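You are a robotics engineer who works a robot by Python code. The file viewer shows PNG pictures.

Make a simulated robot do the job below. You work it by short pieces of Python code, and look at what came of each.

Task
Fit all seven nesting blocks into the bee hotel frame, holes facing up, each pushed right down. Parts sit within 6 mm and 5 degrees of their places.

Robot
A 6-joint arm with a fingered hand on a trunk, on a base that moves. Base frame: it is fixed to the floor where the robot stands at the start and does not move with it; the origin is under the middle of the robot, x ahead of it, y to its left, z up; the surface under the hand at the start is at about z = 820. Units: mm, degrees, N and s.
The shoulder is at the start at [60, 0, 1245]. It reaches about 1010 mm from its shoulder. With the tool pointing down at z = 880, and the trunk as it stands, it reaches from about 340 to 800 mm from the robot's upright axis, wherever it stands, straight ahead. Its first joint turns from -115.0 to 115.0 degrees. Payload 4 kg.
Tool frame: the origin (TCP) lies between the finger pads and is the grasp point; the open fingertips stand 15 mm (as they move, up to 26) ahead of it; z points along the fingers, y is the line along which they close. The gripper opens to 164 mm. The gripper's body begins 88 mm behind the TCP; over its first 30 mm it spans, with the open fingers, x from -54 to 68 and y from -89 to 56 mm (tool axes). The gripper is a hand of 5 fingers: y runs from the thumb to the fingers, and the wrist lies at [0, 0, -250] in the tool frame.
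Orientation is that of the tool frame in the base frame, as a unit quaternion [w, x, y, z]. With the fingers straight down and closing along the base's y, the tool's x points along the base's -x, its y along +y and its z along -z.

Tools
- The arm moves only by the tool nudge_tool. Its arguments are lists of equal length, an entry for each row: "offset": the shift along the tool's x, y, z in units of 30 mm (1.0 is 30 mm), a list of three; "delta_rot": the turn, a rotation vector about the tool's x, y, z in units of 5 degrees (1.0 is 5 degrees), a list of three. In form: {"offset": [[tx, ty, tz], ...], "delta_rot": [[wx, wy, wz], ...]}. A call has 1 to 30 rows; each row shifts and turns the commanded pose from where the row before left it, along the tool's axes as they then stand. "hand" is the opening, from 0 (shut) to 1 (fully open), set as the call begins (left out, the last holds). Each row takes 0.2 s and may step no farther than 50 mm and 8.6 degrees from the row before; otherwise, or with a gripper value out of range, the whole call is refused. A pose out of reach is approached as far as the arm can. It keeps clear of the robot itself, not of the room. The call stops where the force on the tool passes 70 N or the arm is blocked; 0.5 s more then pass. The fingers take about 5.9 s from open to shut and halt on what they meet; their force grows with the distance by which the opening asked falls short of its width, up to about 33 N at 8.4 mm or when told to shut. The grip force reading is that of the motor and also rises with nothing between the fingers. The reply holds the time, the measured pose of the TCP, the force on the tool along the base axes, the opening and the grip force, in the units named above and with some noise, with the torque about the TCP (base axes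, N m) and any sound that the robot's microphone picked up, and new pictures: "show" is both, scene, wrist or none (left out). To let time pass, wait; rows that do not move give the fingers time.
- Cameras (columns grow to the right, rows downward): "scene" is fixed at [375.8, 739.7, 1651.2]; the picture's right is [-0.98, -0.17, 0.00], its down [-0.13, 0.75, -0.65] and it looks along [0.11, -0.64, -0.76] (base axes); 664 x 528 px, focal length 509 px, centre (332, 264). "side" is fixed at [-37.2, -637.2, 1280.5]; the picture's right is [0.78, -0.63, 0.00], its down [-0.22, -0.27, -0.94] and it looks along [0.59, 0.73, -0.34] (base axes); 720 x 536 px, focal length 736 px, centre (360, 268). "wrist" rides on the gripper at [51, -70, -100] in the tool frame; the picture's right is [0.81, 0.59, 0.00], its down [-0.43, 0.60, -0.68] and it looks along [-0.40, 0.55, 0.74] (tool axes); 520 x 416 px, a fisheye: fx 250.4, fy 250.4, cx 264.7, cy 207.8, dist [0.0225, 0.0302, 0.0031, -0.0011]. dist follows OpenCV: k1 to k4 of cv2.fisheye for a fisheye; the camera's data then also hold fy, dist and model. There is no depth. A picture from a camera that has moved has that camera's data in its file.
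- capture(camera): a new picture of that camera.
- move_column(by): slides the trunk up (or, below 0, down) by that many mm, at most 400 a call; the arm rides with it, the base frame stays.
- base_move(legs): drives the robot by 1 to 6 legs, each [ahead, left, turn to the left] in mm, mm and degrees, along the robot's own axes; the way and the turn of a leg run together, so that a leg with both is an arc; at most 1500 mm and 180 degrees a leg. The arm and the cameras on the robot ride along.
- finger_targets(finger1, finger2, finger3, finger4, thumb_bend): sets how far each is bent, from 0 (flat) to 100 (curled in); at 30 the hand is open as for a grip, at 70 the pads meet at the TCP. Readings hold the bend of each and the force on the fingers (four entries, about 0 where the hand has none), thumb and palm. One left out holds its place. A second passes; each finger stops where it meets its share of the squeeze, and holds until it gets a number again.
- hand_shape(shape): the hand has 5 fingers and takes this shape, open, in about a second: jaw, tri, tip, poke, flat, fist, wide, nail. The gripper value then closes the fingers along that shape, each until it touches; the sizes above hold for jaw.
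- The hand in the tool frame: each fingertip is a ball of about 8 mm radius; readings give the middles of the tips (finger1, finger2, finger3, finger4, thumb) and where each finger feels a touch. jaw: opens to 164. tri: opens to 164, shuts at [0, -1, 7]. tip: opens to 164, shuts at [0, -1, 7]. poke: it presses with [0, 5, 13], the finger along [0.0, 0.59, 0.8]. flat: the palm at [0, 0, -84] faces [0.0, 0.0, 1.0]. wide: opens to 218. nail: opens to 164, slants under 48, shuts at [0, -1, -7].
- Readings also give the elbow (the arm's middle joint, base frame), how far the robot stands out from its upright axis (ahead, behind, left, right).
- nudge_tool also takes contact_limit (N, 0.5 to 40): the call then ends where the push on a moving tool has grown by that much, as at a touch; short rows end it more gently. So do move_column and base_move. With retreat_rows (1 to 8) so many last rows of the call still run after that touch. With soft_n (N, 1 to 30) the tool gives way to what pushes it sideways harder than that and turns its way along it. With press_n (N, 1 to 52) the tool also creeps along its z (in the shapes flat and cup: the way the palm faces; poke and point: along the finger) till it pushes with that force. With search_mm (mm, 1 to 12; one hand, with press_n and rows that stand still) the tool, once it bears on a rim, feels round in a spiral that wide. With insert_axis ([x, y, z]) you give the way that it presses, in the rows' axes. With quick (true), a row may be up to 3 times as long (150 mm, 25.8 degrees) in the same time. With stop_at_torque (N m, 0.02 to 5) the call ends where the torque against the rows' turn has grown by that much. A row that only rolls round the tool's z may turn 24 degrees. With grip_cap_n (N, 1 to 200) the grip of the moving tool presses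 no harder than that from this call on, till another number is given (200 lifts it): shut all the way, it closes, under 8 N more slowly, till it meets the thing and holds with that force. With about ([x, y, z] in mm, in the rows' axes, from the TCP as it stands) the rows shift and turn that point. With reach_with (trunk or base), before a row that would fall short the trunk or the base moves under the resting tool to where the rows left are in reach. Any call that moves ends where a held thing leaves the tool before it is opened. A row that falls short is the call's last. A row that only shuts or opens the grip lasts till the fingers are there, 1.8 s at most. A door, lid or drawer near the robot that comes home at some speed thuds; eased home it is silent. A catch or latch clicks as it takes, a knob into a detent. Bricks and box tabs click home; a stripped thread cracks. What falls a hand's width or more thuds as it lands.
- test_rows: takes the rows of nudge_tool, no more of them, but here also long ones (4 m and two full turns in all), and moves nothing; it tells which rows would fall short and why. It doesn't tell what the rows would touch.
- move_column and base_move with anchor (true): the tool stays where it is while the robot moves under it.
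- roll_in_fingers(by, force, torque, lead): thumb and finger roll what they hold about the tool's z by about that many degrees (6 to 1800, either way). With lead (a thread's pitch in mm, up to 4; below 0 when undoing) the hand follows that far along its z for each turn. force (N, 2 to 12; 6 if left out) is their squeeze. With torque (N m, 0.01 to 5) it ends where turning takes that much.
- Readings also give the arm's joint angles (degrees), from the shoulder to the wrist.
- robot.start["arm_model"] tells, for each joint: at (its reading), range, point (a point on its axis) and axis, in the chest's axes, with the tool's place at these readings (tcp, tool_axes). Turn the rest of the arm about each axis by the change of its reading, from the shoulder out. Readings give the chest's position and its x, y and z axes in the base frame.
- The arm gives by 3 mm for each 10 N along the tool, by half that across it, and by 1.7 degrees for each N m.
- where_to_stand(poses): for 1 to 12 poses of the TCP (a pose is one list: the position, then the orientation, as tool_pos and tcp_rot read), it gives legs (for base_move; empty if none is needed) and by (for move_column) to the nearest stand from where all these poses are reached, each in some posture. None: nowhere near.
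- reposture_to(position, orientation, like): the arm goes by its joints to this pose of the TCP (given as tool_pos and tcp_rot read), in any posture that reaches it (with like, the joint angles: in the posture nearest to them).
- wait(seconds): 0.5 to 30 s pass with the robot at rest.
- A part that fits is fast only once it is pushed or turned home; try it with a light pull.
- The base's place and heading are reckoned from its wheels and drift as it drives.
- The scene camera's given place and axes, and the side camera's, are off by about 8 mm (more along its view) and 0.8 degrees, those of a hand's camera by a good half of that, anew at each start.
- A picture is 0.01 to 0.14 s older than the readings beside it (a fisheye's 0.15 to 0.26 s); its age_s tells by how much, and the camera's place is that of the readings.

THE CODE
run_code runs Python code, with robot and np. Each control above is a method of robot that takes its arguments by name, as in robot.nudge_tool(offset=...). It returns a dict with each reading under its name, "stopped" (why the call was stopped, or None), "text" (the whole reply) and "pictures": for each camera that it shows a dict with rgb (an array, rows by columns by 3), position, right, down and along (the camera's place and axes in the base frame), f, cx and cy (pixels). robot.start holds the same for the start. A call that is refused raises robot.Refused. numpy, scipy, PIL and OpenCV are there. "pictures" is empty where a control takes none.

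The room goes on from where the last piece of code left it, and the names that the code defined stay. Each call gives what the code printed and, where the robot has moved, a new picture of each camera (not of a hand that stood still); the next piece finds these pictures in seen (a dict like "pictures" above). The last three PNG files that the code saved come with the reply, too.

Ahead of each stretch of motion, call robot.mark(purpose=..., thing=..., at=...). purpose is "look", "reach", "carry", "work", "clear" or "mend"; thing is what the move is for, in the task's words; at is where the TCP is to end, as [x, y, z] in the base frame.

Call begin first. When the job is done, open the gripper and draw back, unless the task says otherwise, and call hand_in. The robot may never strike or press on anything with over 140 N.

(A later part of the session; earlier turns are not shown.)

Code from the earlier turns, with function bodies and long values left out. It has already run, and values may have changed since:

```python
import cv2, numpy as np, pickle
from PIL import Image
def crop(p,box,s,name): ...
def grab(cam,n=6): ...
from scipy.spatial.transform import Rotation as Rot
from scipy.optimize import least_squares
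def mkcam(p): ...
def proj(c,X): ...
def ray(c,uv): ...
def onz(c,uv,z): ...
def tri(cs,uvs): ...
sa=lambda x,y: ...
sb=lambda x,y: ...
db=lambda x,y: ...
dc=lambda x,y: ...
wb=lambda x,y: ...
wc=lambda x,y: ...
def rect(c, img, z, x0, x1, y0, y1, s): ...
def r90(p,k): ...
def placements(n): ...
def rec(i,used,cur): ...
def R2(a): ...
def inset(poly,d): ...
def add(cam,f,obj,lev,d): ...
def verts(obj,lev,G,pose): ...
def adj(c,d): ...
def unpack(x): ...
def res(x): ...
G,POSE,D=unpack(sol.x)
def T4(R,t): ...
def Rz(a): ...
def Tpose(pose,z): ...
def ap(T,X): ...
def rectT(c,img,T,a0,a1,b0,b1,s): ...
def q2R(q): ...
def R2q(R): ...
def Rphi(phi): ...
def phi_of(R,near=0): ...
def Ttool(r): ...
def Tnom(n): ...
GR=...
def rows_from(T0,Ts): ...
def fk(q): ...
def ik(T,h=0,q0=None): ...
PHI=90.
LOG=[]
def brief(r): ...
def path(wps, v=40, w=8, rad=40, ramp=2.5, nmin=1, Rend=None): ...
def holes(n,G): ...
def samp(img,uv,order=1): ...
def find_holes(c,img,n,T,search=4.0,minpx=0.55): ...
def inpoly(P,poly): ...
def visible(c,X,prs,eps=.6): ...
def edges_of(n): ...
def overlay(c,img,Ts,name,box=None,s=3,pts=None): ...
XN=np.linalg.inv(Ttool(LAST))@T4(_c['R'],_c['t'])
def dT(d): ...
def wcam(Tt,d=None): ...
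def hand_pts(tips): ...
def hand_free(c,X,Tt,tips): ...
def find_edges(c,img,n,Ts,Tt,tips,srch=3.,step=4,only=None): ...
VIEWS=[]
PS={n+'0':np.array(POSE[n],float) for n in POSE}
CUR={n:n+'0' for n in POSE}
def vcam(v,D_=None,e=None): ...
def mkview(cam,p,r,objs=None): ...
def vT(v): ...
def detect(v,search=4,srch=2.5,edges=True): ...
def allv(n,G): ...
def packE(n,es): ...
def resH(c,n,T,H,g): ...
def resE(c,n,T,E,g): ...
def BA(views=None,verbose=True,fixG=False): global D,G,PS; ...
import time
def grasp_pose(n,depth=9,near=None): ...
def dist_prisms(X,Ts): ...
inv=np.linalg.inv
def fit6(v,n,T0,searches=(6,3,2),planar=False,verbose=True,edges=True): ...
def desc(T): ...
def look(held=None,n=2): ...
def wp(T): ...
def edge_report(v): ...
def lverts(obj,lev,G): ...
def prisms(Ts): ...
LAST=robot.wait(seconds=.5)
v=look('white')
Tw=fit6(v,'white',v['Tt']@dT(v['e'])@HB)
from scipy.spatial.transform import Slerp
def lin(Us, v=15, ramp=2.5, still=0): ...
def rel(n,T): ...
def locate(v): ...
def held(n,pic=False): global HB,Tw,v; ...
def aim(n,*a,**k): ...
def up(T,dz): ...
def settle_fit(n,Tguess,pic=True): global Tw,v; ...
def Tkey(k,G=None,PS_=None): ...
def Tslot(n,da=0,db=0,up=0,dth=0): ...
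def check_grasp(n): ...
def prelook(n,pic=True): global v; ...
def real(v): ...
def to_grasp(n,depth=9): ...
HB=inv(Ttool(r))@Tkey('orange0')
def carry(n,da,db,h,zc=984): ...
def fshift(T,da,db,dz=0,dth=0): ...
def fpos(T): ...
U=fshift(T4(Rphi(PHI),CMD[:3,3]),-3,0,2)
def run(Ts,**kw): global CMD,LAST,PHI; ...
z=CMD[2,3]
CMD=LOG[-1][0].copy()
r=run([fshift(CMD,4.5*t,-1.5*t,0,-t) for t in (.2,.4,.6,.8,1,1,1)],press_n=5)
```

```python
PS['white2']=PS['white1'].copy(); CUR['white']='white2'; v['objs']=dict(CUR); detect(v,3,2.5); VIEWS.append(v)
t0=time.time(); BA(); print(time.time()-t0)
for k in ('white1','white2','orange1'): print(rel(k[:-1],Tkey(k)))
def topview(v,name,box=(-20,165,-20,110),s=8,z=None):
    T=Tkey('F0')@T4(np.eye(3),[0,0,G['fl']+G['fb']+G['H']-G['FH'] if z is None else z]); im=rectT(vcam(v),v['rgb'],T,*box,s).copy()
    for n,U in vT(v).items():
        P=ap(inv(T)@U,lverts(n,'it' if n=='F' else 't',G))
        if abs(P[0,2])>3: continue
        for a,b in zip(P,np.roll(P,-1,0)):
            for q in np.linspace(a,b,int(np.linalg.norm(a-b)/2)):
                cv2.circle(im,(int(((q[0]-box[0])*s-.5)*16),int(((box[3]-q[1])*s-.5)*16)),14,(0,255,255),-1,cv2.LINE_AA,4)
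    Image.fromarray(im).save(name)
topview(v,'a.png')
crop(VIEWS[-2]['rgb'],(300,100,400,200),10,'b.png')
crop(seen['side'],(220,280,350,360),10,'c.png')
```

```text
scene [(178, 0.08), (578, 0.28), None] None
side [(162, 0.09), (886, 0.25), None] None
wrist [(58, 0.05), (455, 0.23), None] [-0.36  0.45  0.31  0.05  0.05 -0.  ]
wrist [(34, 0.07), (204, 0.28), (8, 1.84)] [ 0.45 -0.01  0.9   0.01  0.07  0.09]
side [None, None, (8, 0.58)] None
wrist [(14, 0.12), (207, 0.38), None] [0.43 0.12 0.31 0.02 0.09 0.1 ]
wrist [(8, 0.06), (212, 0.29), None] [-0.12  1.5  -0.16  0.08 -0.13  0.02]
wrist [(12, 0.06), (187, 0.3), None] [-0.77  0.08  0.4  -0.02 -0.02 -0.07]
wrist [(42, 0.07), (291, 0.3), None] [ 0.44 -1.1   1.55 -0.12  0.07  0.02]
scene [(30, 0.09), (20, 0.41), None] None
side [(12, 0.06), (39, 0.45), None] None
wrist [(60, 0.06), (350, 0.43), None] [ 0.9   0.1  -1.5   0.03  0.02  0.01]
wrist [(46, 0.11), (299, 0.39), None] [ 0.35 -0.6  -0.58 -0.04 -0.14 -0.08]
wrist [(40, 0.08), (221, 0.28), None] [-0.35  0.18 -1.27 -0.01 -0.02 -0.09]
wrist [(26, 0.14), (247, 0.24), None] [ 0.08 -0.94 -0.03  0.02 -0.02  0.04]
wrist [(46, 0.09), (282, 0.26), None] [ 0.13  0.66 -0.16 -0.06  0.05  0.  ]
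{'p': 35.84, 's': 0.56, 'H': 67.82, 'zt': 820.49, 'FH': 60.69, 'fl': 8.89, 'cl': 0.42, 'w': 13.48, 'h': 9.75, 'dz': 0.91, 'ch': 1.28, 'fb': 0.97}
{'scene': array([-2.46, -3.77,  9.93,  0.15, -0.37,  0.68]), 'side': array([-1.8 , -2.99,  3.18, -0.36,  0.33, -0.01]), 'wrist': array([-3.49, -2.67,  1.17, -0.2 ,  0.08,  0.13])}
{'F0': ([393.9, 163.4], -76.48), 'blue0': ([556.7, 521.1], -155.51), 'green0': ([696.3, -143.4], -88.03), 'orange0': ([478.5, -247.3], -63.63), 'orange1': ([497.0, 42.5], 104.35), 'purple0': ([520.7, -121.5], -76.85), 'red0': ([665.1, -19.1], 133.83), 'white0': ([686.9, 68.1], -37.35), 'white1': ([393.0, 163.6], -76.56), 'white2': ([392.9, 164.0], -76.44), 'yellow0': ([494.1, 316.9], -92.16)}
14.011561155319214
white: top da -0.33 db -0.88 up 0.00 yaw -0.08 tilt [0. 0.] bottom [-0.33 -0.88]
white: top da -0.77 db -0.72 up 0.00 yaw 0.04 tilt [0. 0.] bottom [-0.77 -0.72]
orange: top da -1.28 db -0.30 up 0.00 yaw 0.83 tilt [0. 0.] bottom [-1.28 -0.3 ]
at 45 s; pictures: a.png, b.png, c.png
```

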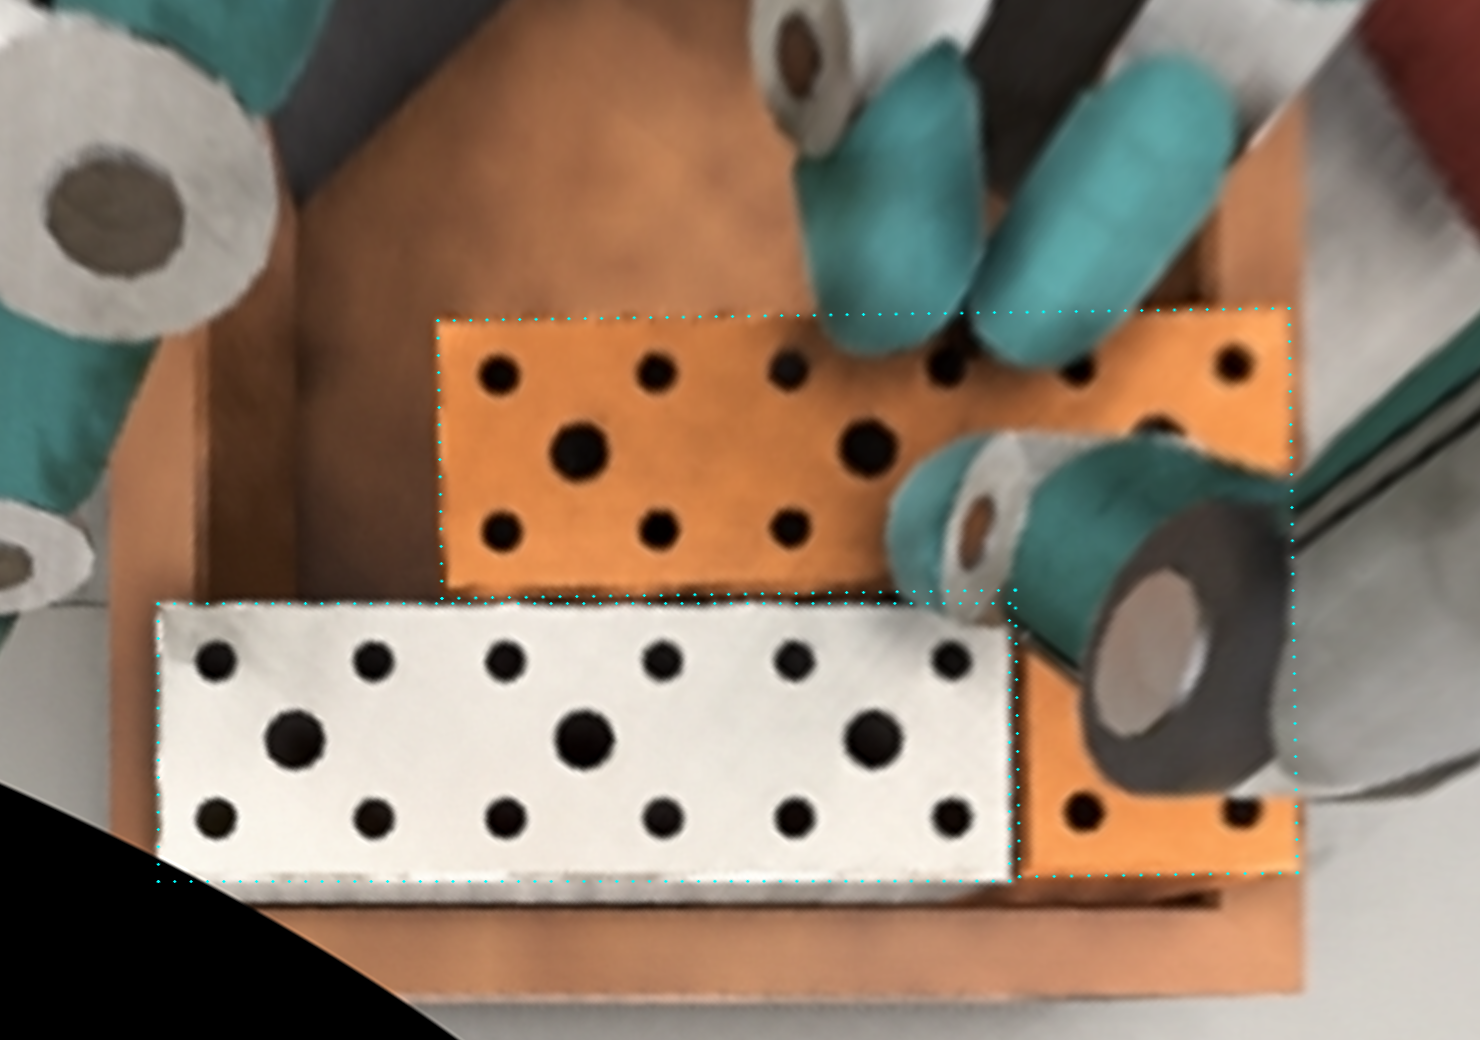

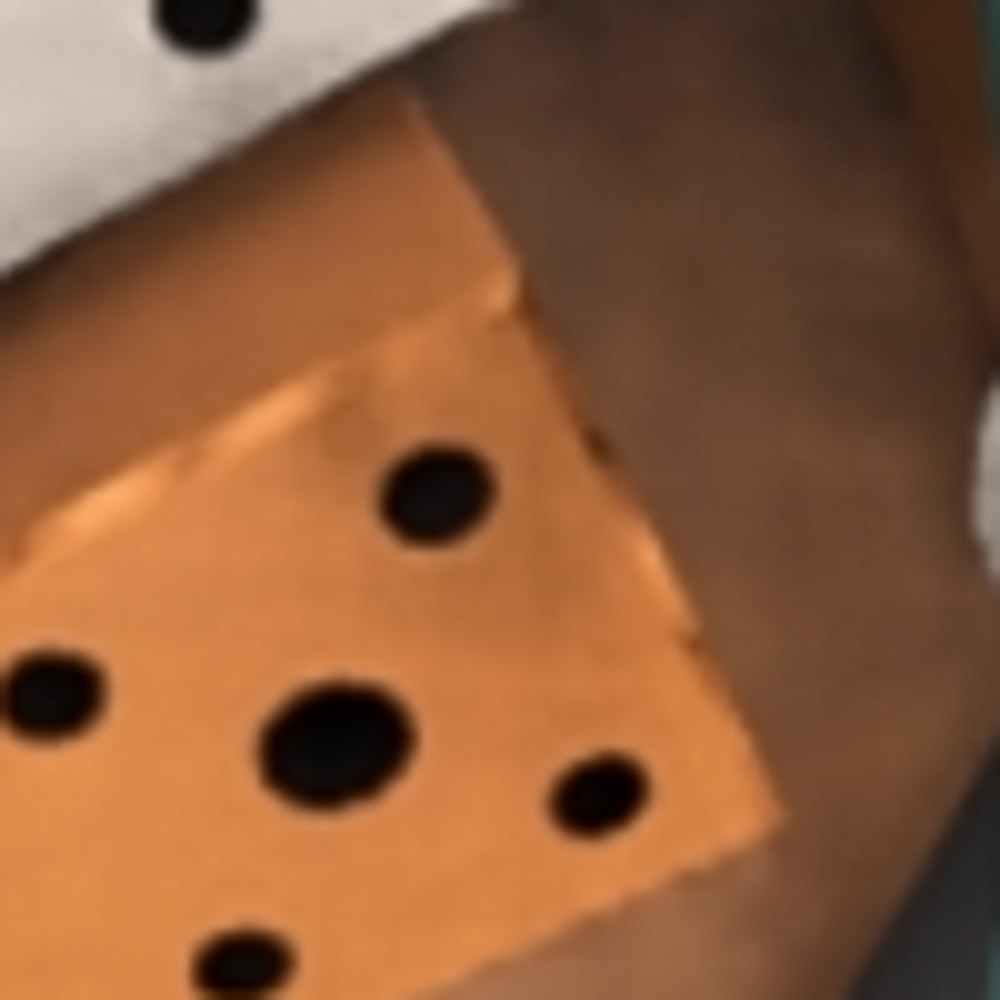

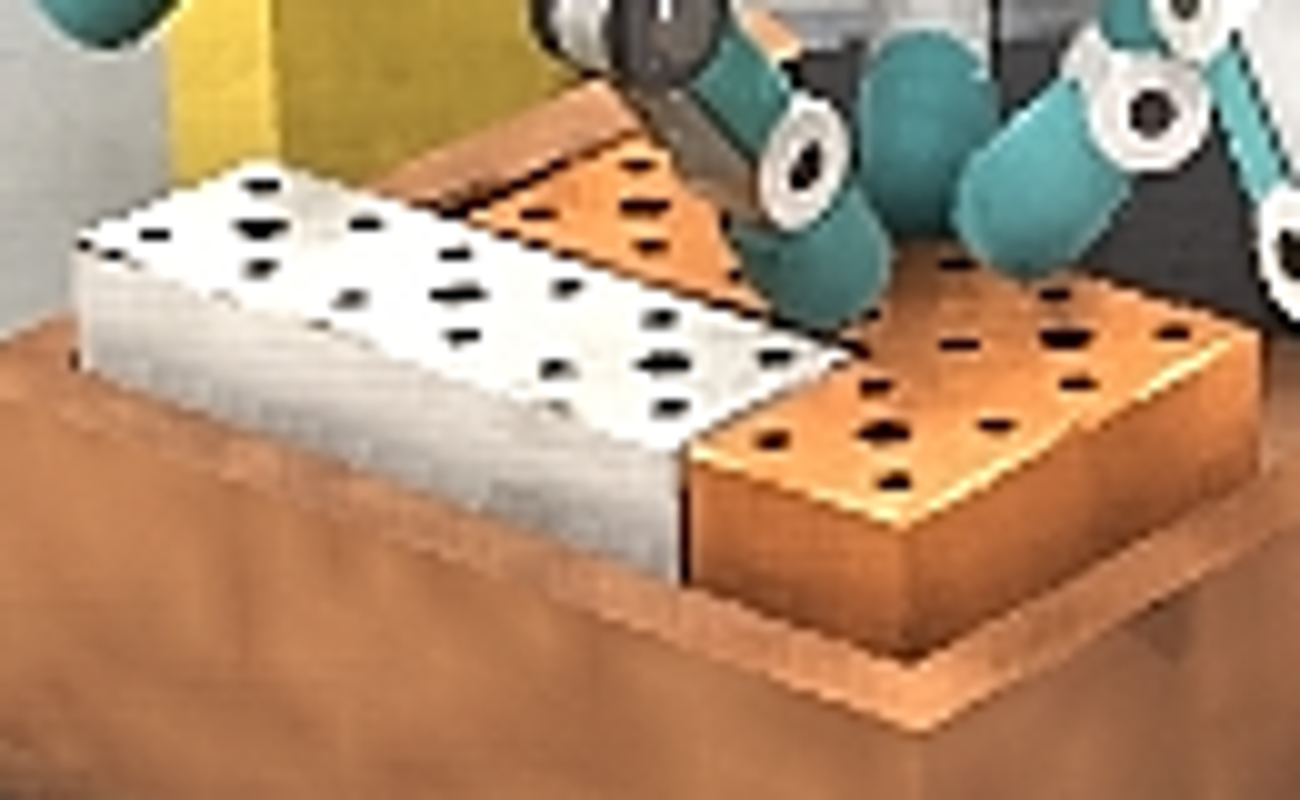

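```python
def reach(n,w,zc=950,depth=9):
    g=grasp_pose(n,depth); g0=np.r_[CMD[:3,3],PHI]
    robot.mark(purpose='reach',thing=n+' nesting block',at=g[:3].tolist())
    Ts=path([np.r_[g0[:2],zc,g0[3]],np.r_[g[:2],zc,g[3]],g+[0,0,30,0]],v=32,w=8.5,rad=45,ramp=3); Ts+=[Ts[-1]]*2; print(len(Ts),g)
    if len(Ts)>30: run(Ts[:len(Ts)-30],hand=w/164); Ts=Ts[len(Ts)-30:]
    r=run(Ts,hand=w/164); print(r['fingertips']); prelook(n); print(real(v)[:3,3]-CMD[:3,3])
GR['green']=((16.5,48),180)
reach('green',56)
```

```text
17 [ 744.82 -158.28  886.31   91.97]
t 49.2 stop None pos [746.2, -155.8, 917.9] phi 92.29 tilt [ 0.23 -0.11] | err [1.38 2.48 1.59] F [0.8, 0.4, 0.7] M [0.05, 0.0, -0.03] w 55.9 ff 0.1 [0.0, 0.0, 0.0, 0.1, 0.0, 0.1]
    mean force: [0.13, -0.14, 0.02]
[[111.3, -36.6, -8.6], [20.5, 28.6, 6.4], [-21.0, 28.4, 6.0], [-113.0, -37.2, -11.4], [-0.1, -36.1, 7.4]]
 view e [ 2.18  0.67 -0.03  0.32  0.11 -0.14] {} {'F': 5, 'green': 102, 'yellow': 10}
 TCP in block [[13.41 47.29 29.62]]
 tips [(64.8, 'green'), (15.5, 'green'), (15.7, 'green'), (56.7, 'green'), (12.4, 'green')]
[-0.82  3.06  1.62]
at 49 s; pictures: scene, wrist, side, a.png
```

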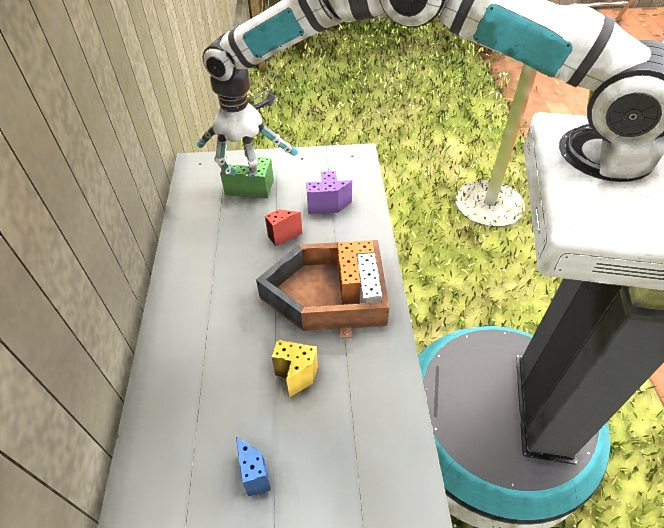

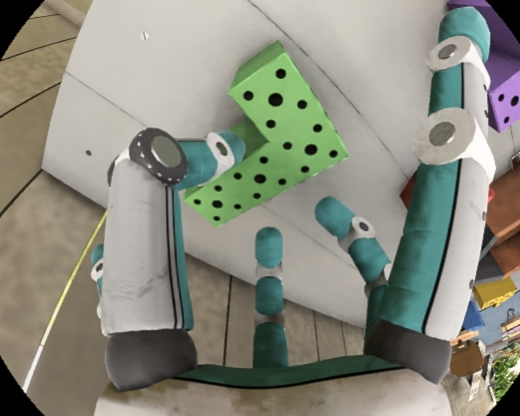

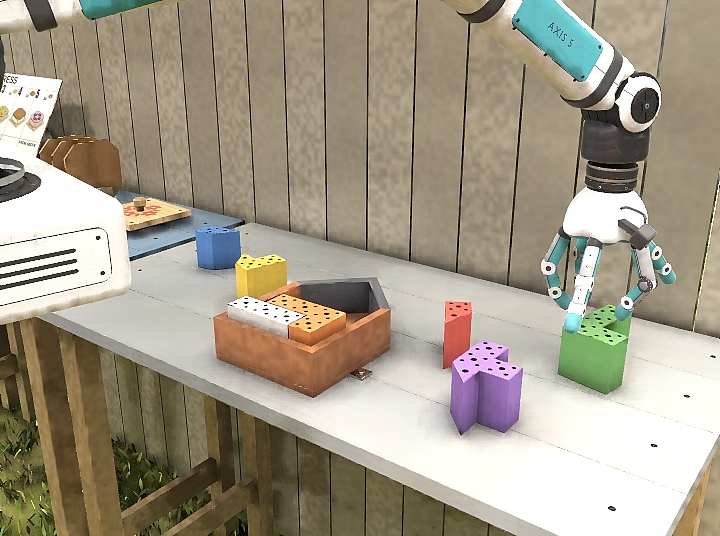

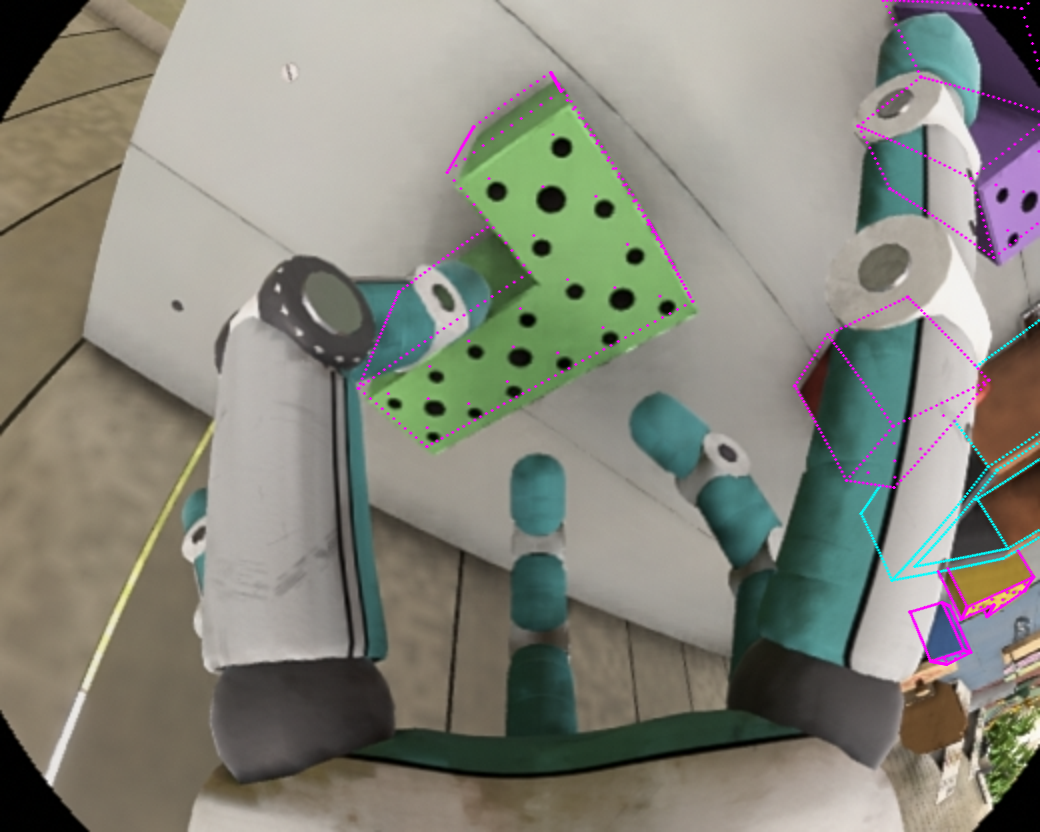

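```python
def locate(v):
    for it,sr in enumerate((6.5,3.5,2.5)):
        detect(v,search=sr,srch=sr,edges=it>0); Ts=vT(v)
        if not v['H'] and not v['E']: continue
        def f(e):
            c=vcam(v,None,e); r=np.concatenate([resH(c,n,Ts[n],H,G)/(.25 if it else 1.) for n,H in v['H'].items()]+[resE(c,n,Ts[n],E,G)/1. for n,E in v['E'].items()])
            return np.r_[np.sign(r)*np.sqrt(2*np.log1p(r*r/2)),e/np.array([1.5,1.5,1.5,.12,.12,.12])]
        v['e']=least_squares(f,v['e']).x
    c=vcam(v); print(' view e',v['e'],{n:(len(H[0]),round(float(np.sqrt((resH(c,n,Ts[n],H,G)**2).mean())),2)) for n,H in v['H'].items()},{n:len(E[0]) for n,E in v['E'].items()})
VIEWS.pop(); prelook('green'); print(real(v)[:3,3]-CMD[:3,3],(inv(v['Tt'])@v['Tc']@inv(XN))[:3,3])
overlay(vcam(VIEWS[1]),seen['side']['rgb'],vT(v),'b.png',box=(530,220,690,400),s=5,pts=proj(vcam(VIEWS[1]),ap(real(v),v['tips'])))
```

```text
view e [ 2.1  -2.94  1.9   0.04  0.12 -0.09] {'green': (19, 0.06)} {'F': 3, 'green': 158, 'purple': 2, 'yellow': 10}
 TCP in block [[17.03 47.4  27.69]]
 tips [(64.5, 'green'), (12.0, 'green'), (12.1, 'green'), (57.4, 'green'), (12.5, 'green')]
[-0.59 -0.55 -0.31] [-1.   -0.37  0.17]
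at 49 s; pictures: a.png, b.png
```

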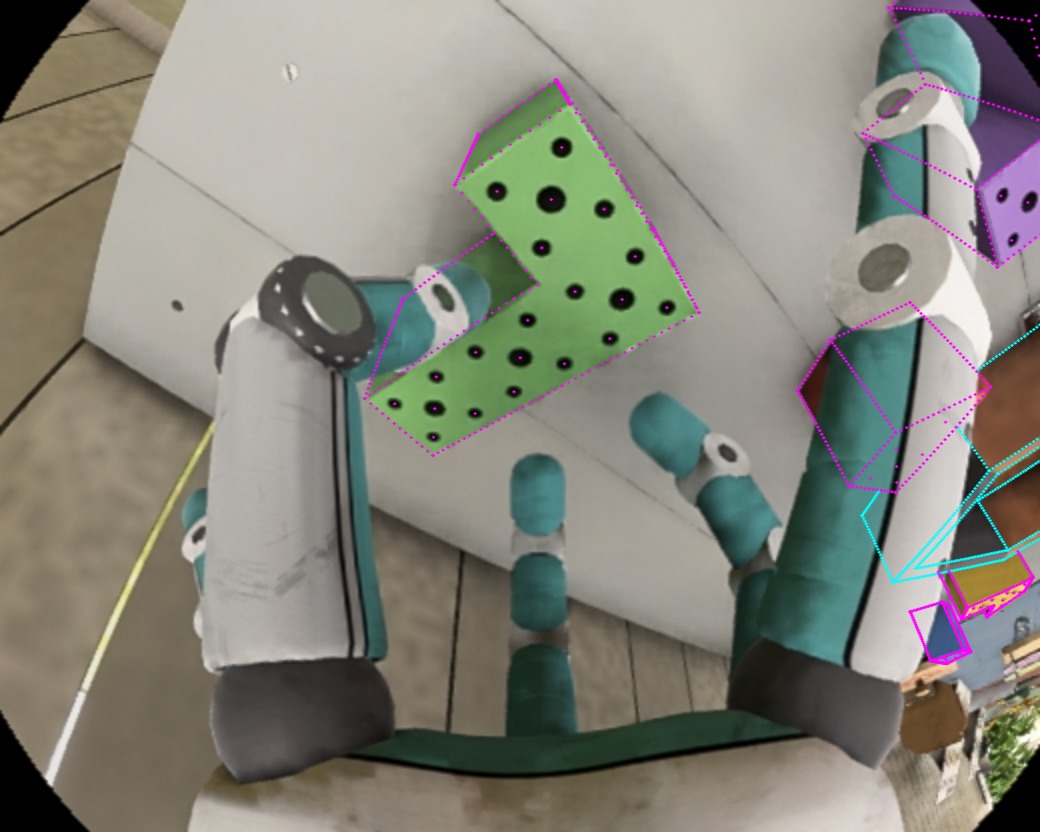

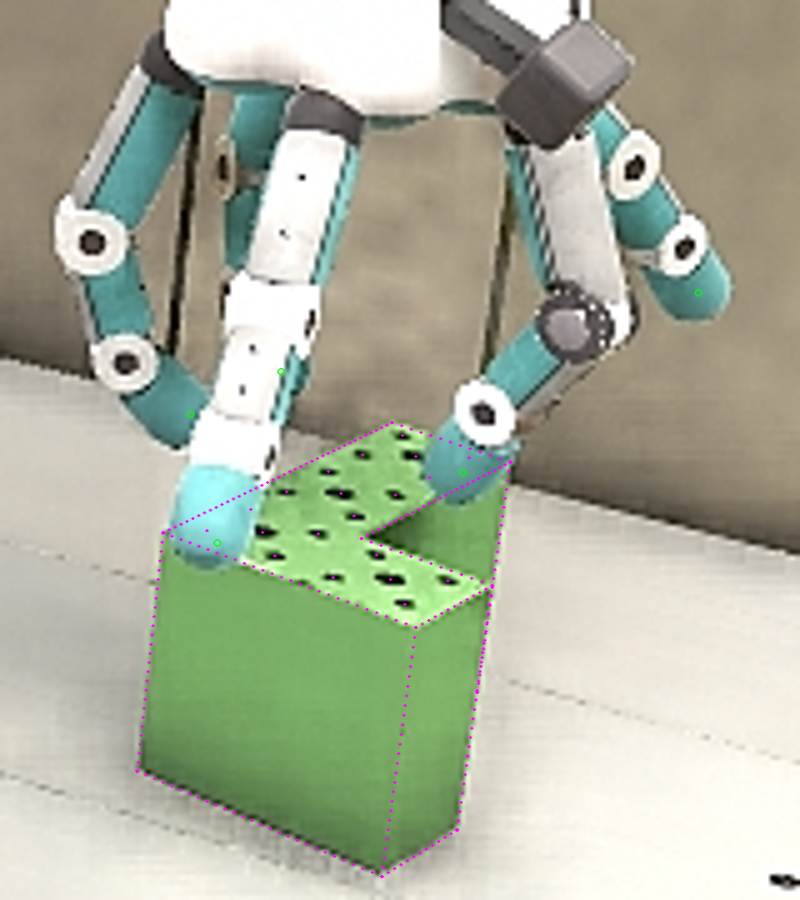

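```python
def grip(n,depth=9,close=0):
    global HB
    U=to_grasp(n,depth); print(U[:3,3]-CMD[:3,3])
    r=run(lin([up(U,22),U],v=10))
    if r['stopped'] or max(r['finger forces'])>1: print('touch on the way down'); return False
    r=run([CMD],hand=close/164); print(r['fingertips'],r['bend'])
    HB=inv(CMD)@Tkey(CUR[n]); held(n); print(desc(inv(Tkey(CUR[n]))@Tw)); return r['finger_force']>10
grip('green',9.5)
```

```text
[  0.59   0.55 -30.19]
t 50.5 stop None pos [747.3, -155.9, 885.4] phi 92.29 tilt [ 0.12 -0.11] | err [ 1.9   1.83 -0.72] F [-0.2, -0.3, -0.2] M [0.0, 0.03, 0.03] w 55.9 ff 0.1 [0.1, 0.0, 0.1, 0.0, 0.1, 0.0]
t 52.2 stop None pos [747.1, -156.0, 885.4] phi 92.29 tilt [ 0.12 -0.11] | err [ 1.7   1.73 -0.72] F [1.2, -0.6, 0.2] M [-0.05, -0.02, 0.02] w 36.6 ff 15.3 [0.1, 7.2, 6.6, 0.1, 14.2, 0.0]
    mean force: [0.28, -0.17, -0.18]
    touch: [-, [14.1, 16.1, 5.8], [-14.3, 16.7, 6.6], -, [-0.2, -17.5, 5.9]]
[[100.3, -33.5, 1.1], [14.1, 22.3, 6.4], [-13.4, 21.8, 6.0], [-104.8, -32.6, -3.3], [0.1, -23.2, 5.8]] [16.0, 61.0, 61.0, 13.0, 62.0]
 fit wrist green 19 holes rms 0.06 edges 151 0.41
 view e [ 2.68 -1.25  0.05  0.09  0.12  0.05] {'red': (1, 0.06)} {'F': 36, 'purple': 30, 'yellow': 19, 'red': 22, 'blue': 8}
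 in hand pos [48.31 17.85 -2.25] yaw -90.24 tilt [-0.11 -0.03]
green: top da 357.03 db 180.22 up -10.65 yaw 78.97 tilt [-0.15  0.15] bottom [357.2  180.05]
pos [-2.06 -0.7  -0.77] yaw 0.52 tilt [-0.18  0.12]
at 52 s; pictures: scene, wrist, side
```

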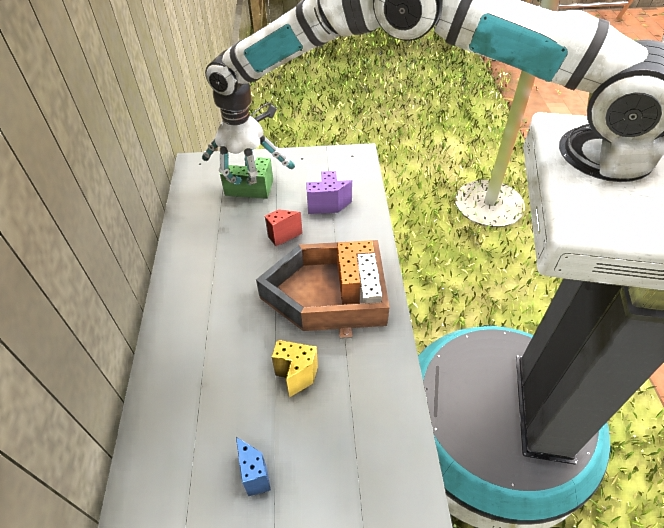

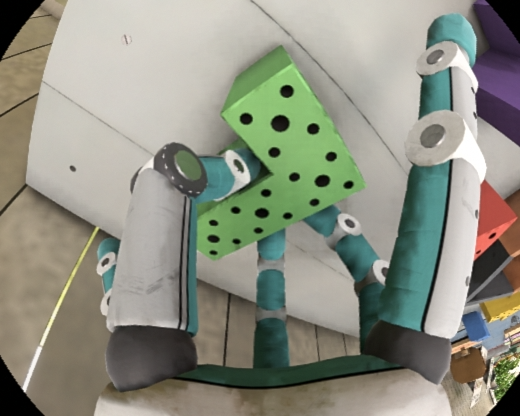

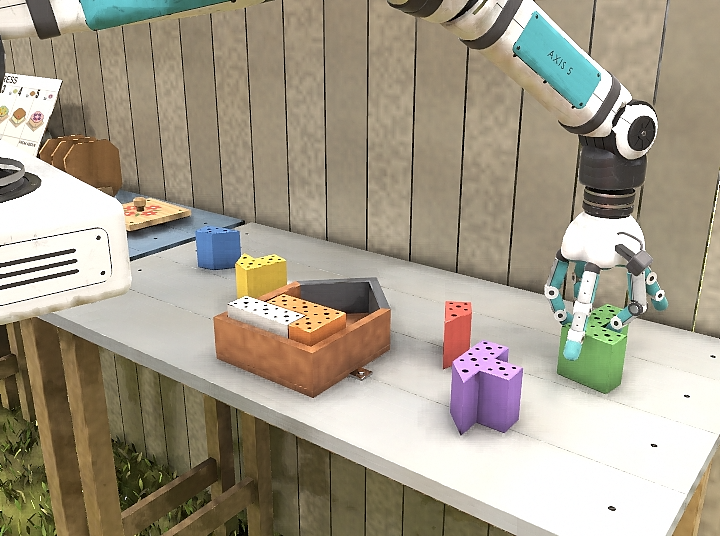

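```python
carry('green',-2,5,76,988)
```

```text
20 [496.52 140.53 972.02  13.28]
t 57.0 stop None pos [497.1, 140.6, 972.5] phi 13.49 tilt [-0.02  0.16] | err [0.58 0.07 0.48] F [0.4, 0.0, -2.0] M [-0.01, -0.01, -0.01] w 36.7 ff 14.8 [0.0, 8.7, 7.6, 0.1, 16.4, 0.0]
    mean force: [-0.43, 0.17, -1.97]
    touch: [-, [15.1, 15.2, 6.0], [-14.7, 14.4, 6.2], -, [0.0, -20.2, 7.0]]
[[100.3, -33.5, 1.1], [14.7, 20.1, 5.6], [-15.3, 20.3, 4.8], [-91.0, -30.0, 4.9], [-0.1, -25.3, 7.3]]
 fit wrist green 19 holes rms 0.07 edges 145 0.54
 view e [ 0.53 -0.65  0.33 -0.04  0.    0.07] {'orange': (7, 0.15), 'white': (15, 0.05), 'purple': (11, 0.07)} {'F': 69, 'orange': 56, 'white': 77, 'purple': 51, 'yellow': 10}
 in hand pos [48.4  16.12 -1.97] yaw -90.19 tilt [ 0.63 -1.91]
green: top da -2.56 db 3.15 up 75.57 yaw 0.07 tilt [-0.47 -1.97] bottom [-2.    5.48]
at 57 s; pictures: scene, wrist, side, a.png
```

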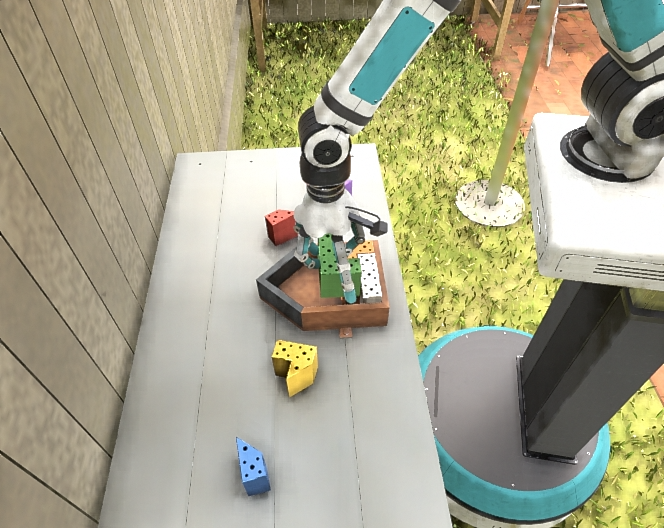

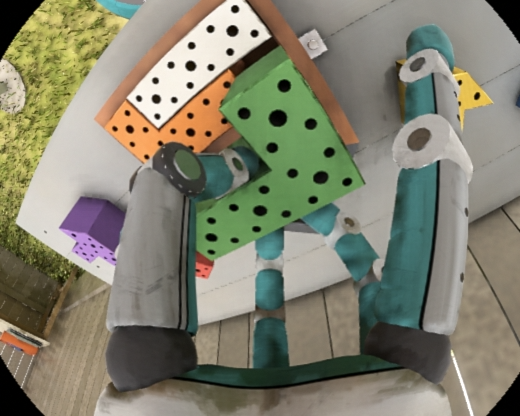

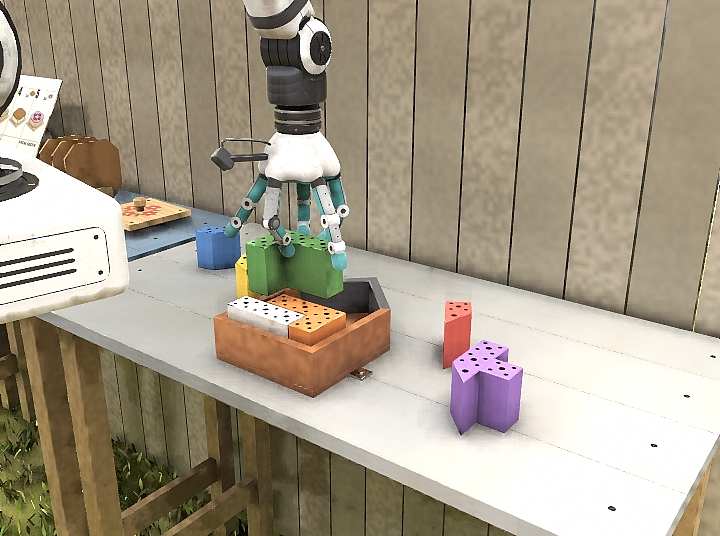

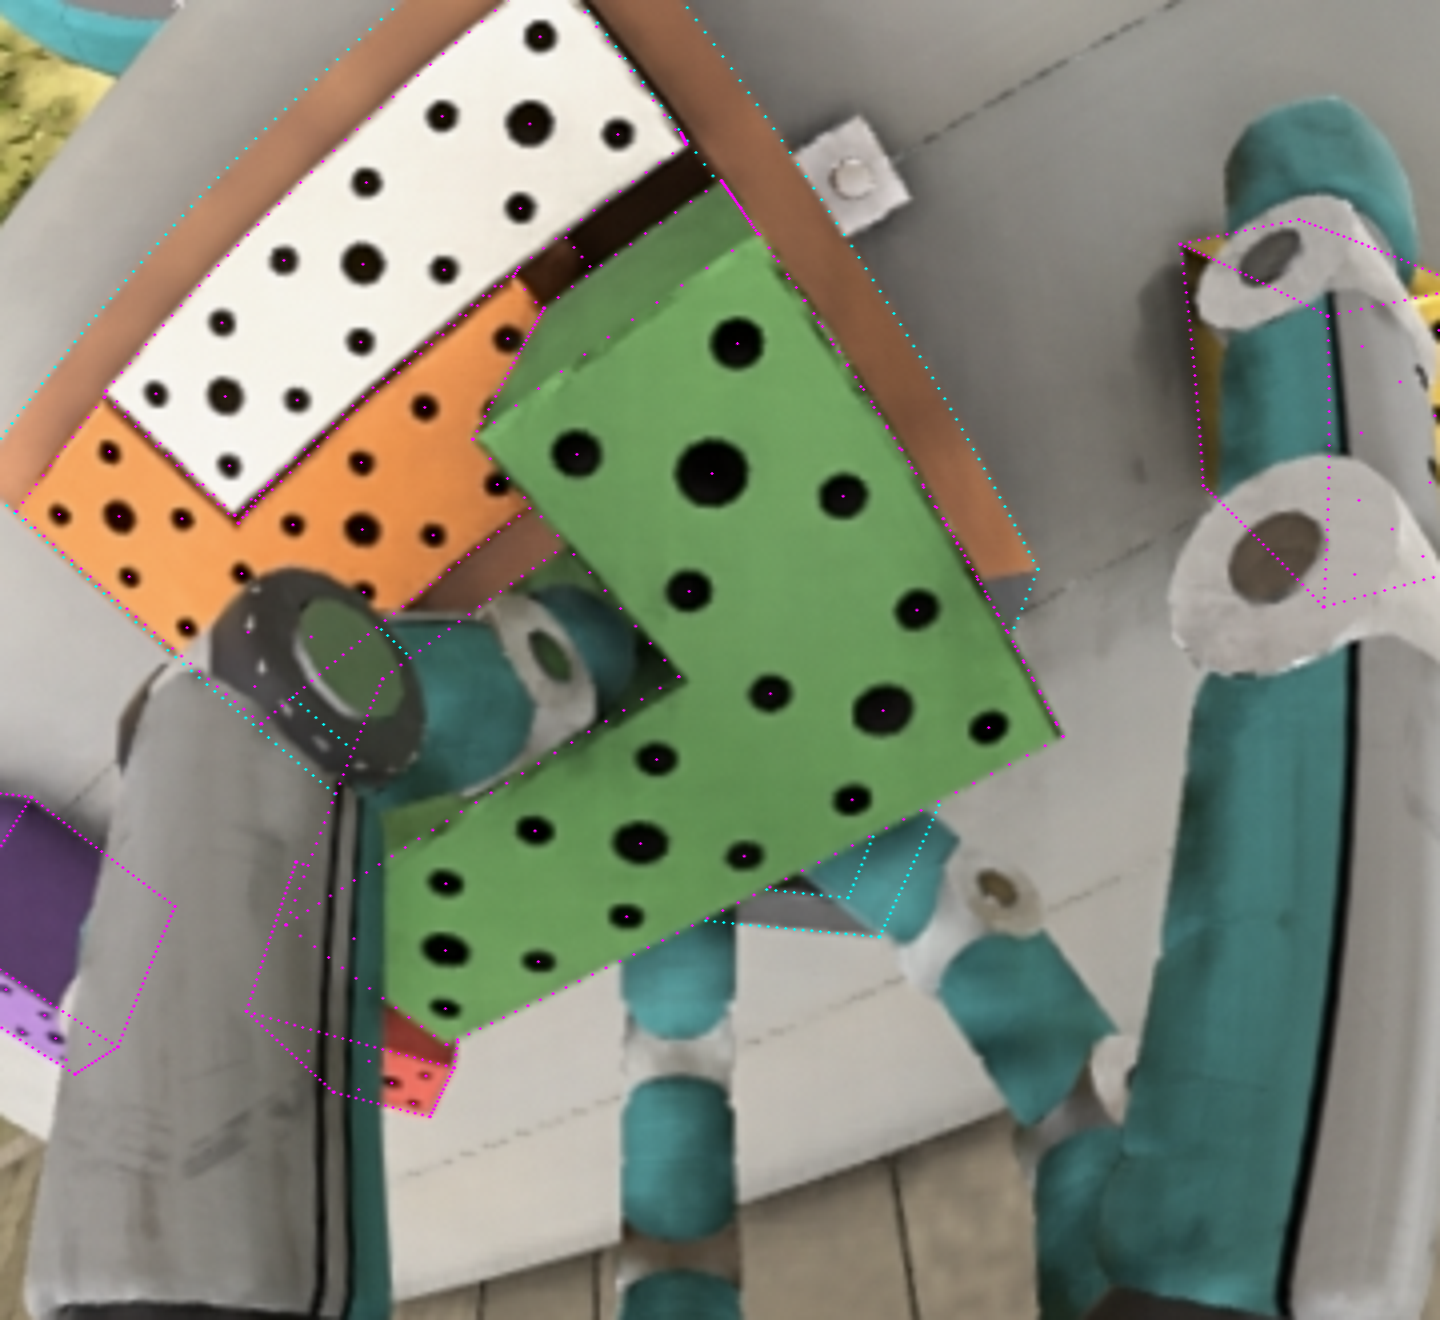

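```python
VIEWS.append(v); n='green'
r=run([aim(n,-2,3,73.5),aim(n,-1.8,2.6,70),aim(n,-1.7,2.4,66),aim(n,-1.1,2.2,61.5),aim(n,-.6,2,57.5)]+[aim(n,-.45,2,55)]*3,contact_limit=4); held(n,True)
def refit_placed(v,names):
    for k in names:
        T=fit6(v,k,Tkey(CUR[k]),searches=(4,2.5),planar=True,edges=False,verbose=False)
        if T is not None: print('  now',rel(k,T))
refit_placed(v,['white','orange'])
```

```text
t 58.8 stop None pos [496.8, 140.2, 951.5] phi 13.50 tilt [-1.83  0.27] | err [0.98 2.01 0.45] F [-0.4, 0.6, -2.0] M [0.03, -0.07, -0.04] w 35.8 ff 14.4 [0.0, 8.6, 8.3, 0.0, 17.0, 0.0]
    mean force: [-0.35, 0.17, -1.92]
    touch: [-, [14.8, 15.7, 5.4], [-15.5, 14.1, 6.2], -, [-0.3, -20.5, 7.0]]
 fit wrist green 19 holes rms 0.05 edges 134 0.70
 view e [-1.83 -0.87  0.35  0.06 -0.04  0.05] {'orange': (5, 0.15), 'white': (15, 0.04), 'purple': (10, 0.05), 'yellow': (2, 0.12)} {'F': 100, 'orange': 35, 'white': 75, 'purple': 58, 'yellow': 20, 'red': 3}
 in hand pos [48.27 15.51 -3.05] yaw -90.08 tilt [-0.34 -2.42]
green: top da 0.22 db 1.93 up 55.03 yaw -0.00 tilt [ 0.99 -0.65] bottom [-0.94  2.7 ]
  now white: top da -0.76 db -0.72 up 0.00 yaw 0.05 tilt [-0.  0.] bottom [-0.76 -0.72]
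  now orange: top da -1.22 db -0.17 up 0.00 yaw 0.89 tilt [-0.  0.] bottom [-1.22 -0.17]
at 59 s; pictures: scene, wrist, side, a.png
```

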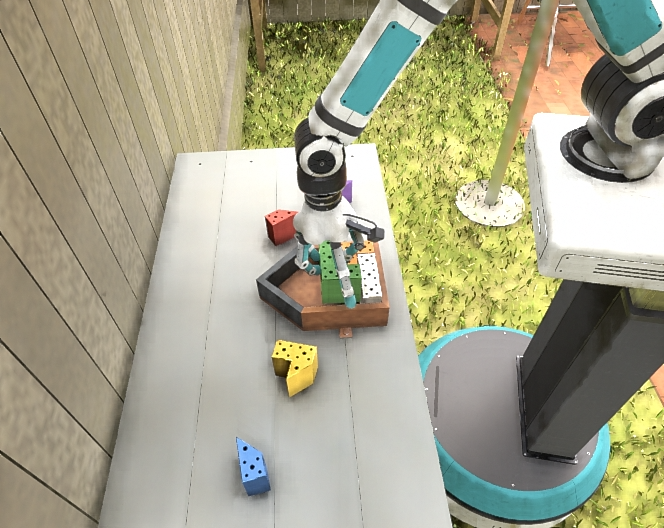

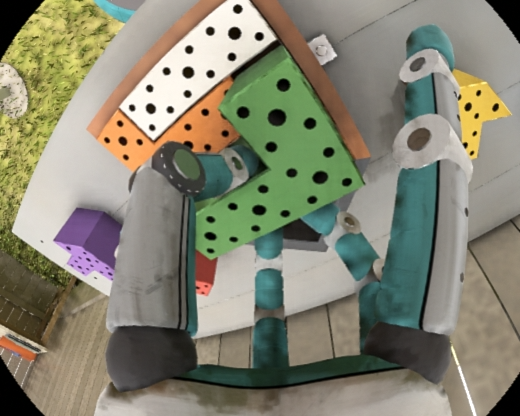

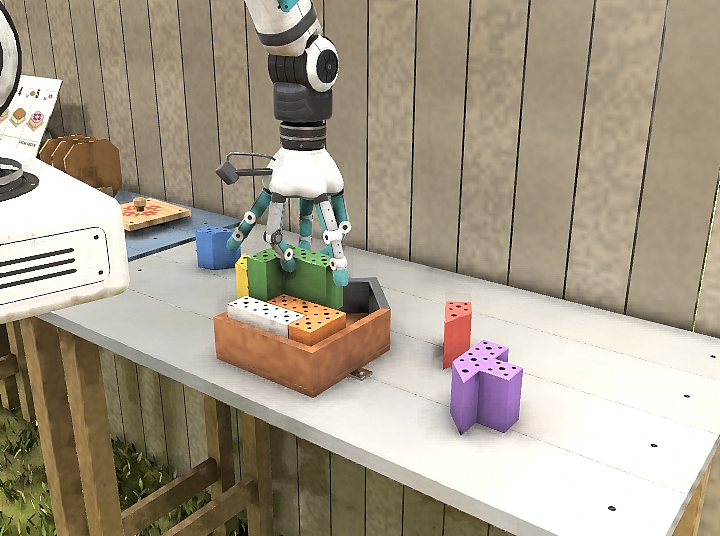

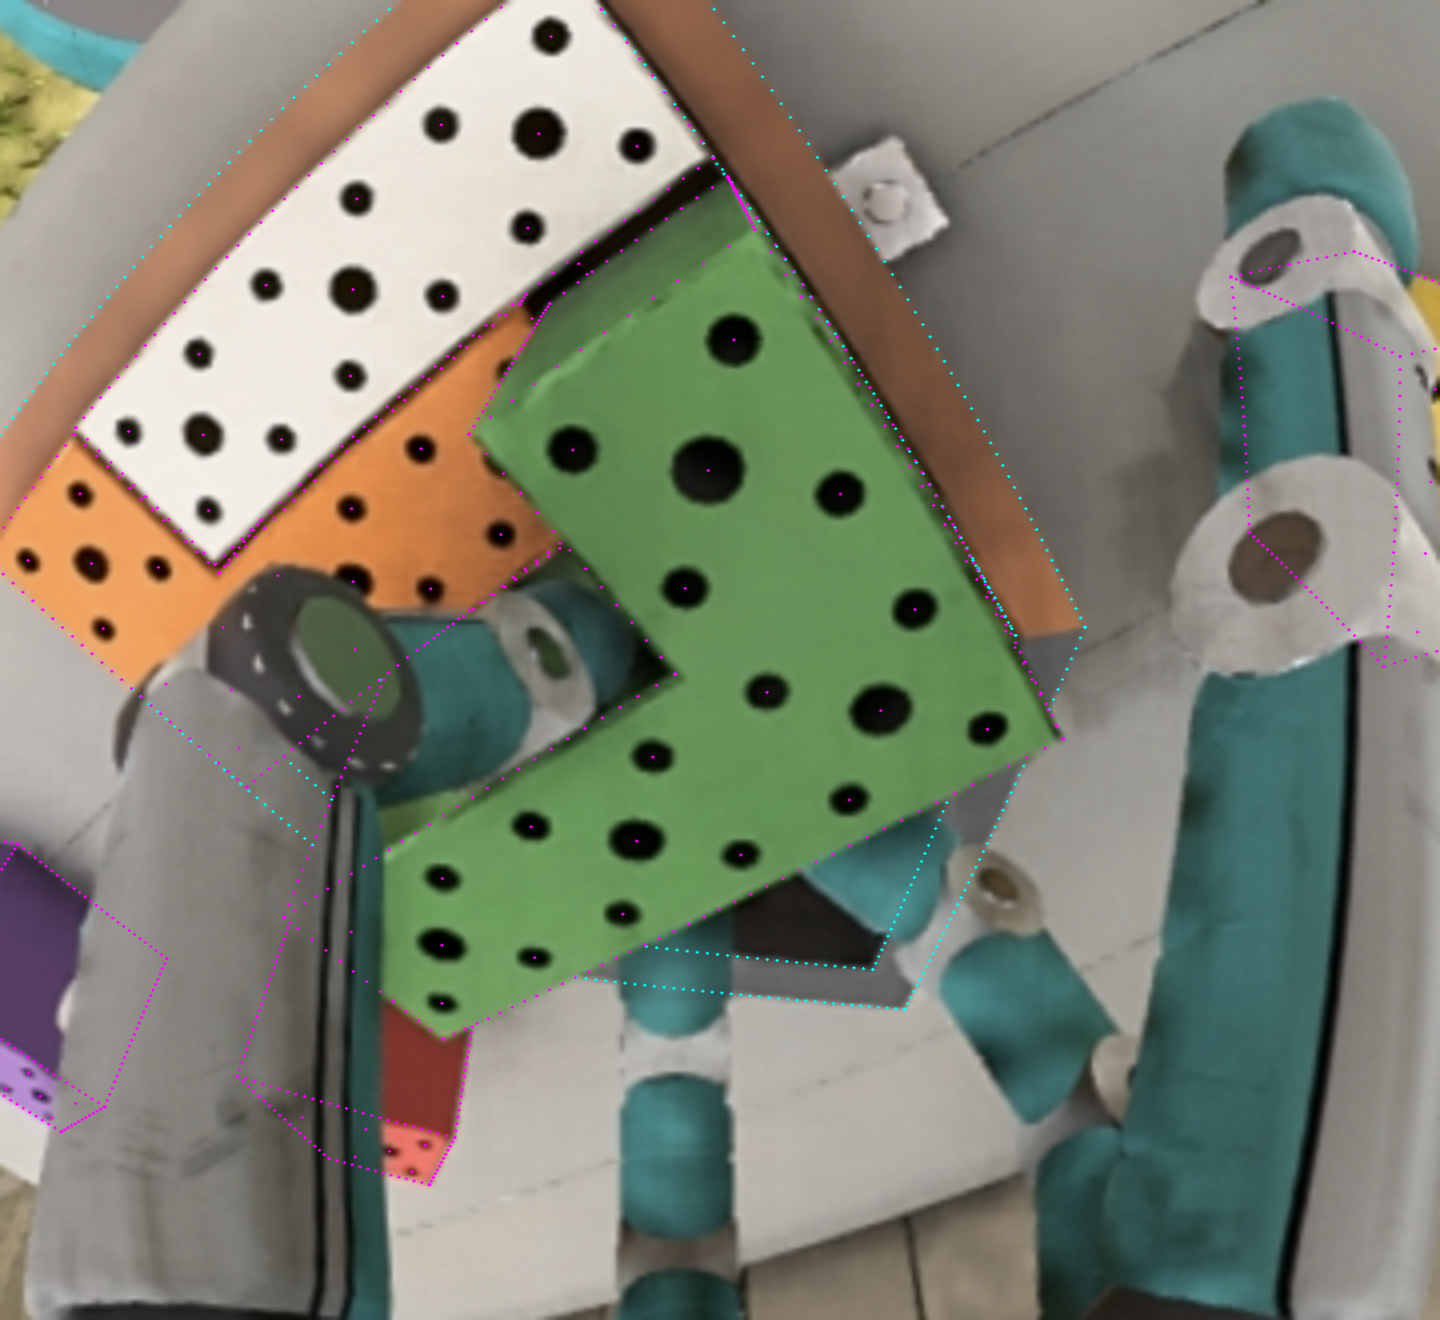

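```python
VIEWS.append(v)
def blend(U,f):
    V=U.copy(); V[:3,:3]=Slerp([0,1],Rot.from_matrix([CMD[:3,:3],U[:3,:3]]))(f).as_matrix(); return V
r=run(lin([blend(aim(n,0,1.5,49),.6),blend(aim(n,-.4,.3,35,.2),.8),blend(aim(n,-.6,-1.2,19.5,.3),.8)],v=5,ramp=2,still=2),contact_limit=5); held(n,True); refit_placed(v,['white','orange'])
```

```text
t 61.2 stop None pos [493.8, 137.5, 914.3] phi 13.32 tilt [-2.43 -0.85] | err [ 1.22 -0.78 -1.16] F [-0.3, 1.1, -1.0] M [0.01, -0.01, 0.02] w 35.8 ff 14.8 [0.0, 8.3, 8.9, 0.0, 17.6, 0.1]
    mean force: [0.52, 0.67, -1.31]
    touch: [-, [14.3, 15.7, 5.7], [-15.5, 15.0, 5.1], -, [-0.5, -20.6, 6.8]]
 fit wrist green 19 holes rms 0.06 edges 120 0.58
 view e [ 0.47 -0.88 -0.8  -0.13 -0.11 -0.1 ] {'orange': (4, 0.6), 'white': (13, 0.06), 'purple': (9, 0.12), 'yellow': (5, 0.09)} {'F': 121, 'orange': 27, 'white': 69, 'purple': 59, 'yellow': 31, 'red': 2}
 in hand pos [48.45 15.58 -2.29] yaw -90.16 tilt [ 0.44 -2.34]
green: top da -0.33 db -1.46 up 18.96 yaw 0.07 tilt [-0.82  0.09] bottom [ 0.65 -1.57]
  now white: top da -0.78 db -0.69 up 0.00 yaw 0.07 tilt [-0.  0.] bottom [-0.78 -0.69]
  now orange: top da -0.26 db -0.28 up -0.00 yaw 0.09 tilt [0. 0.] bottom [-0.26 -0.28]
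at 61 s; pictures: scene, wrist, side, a.png
```

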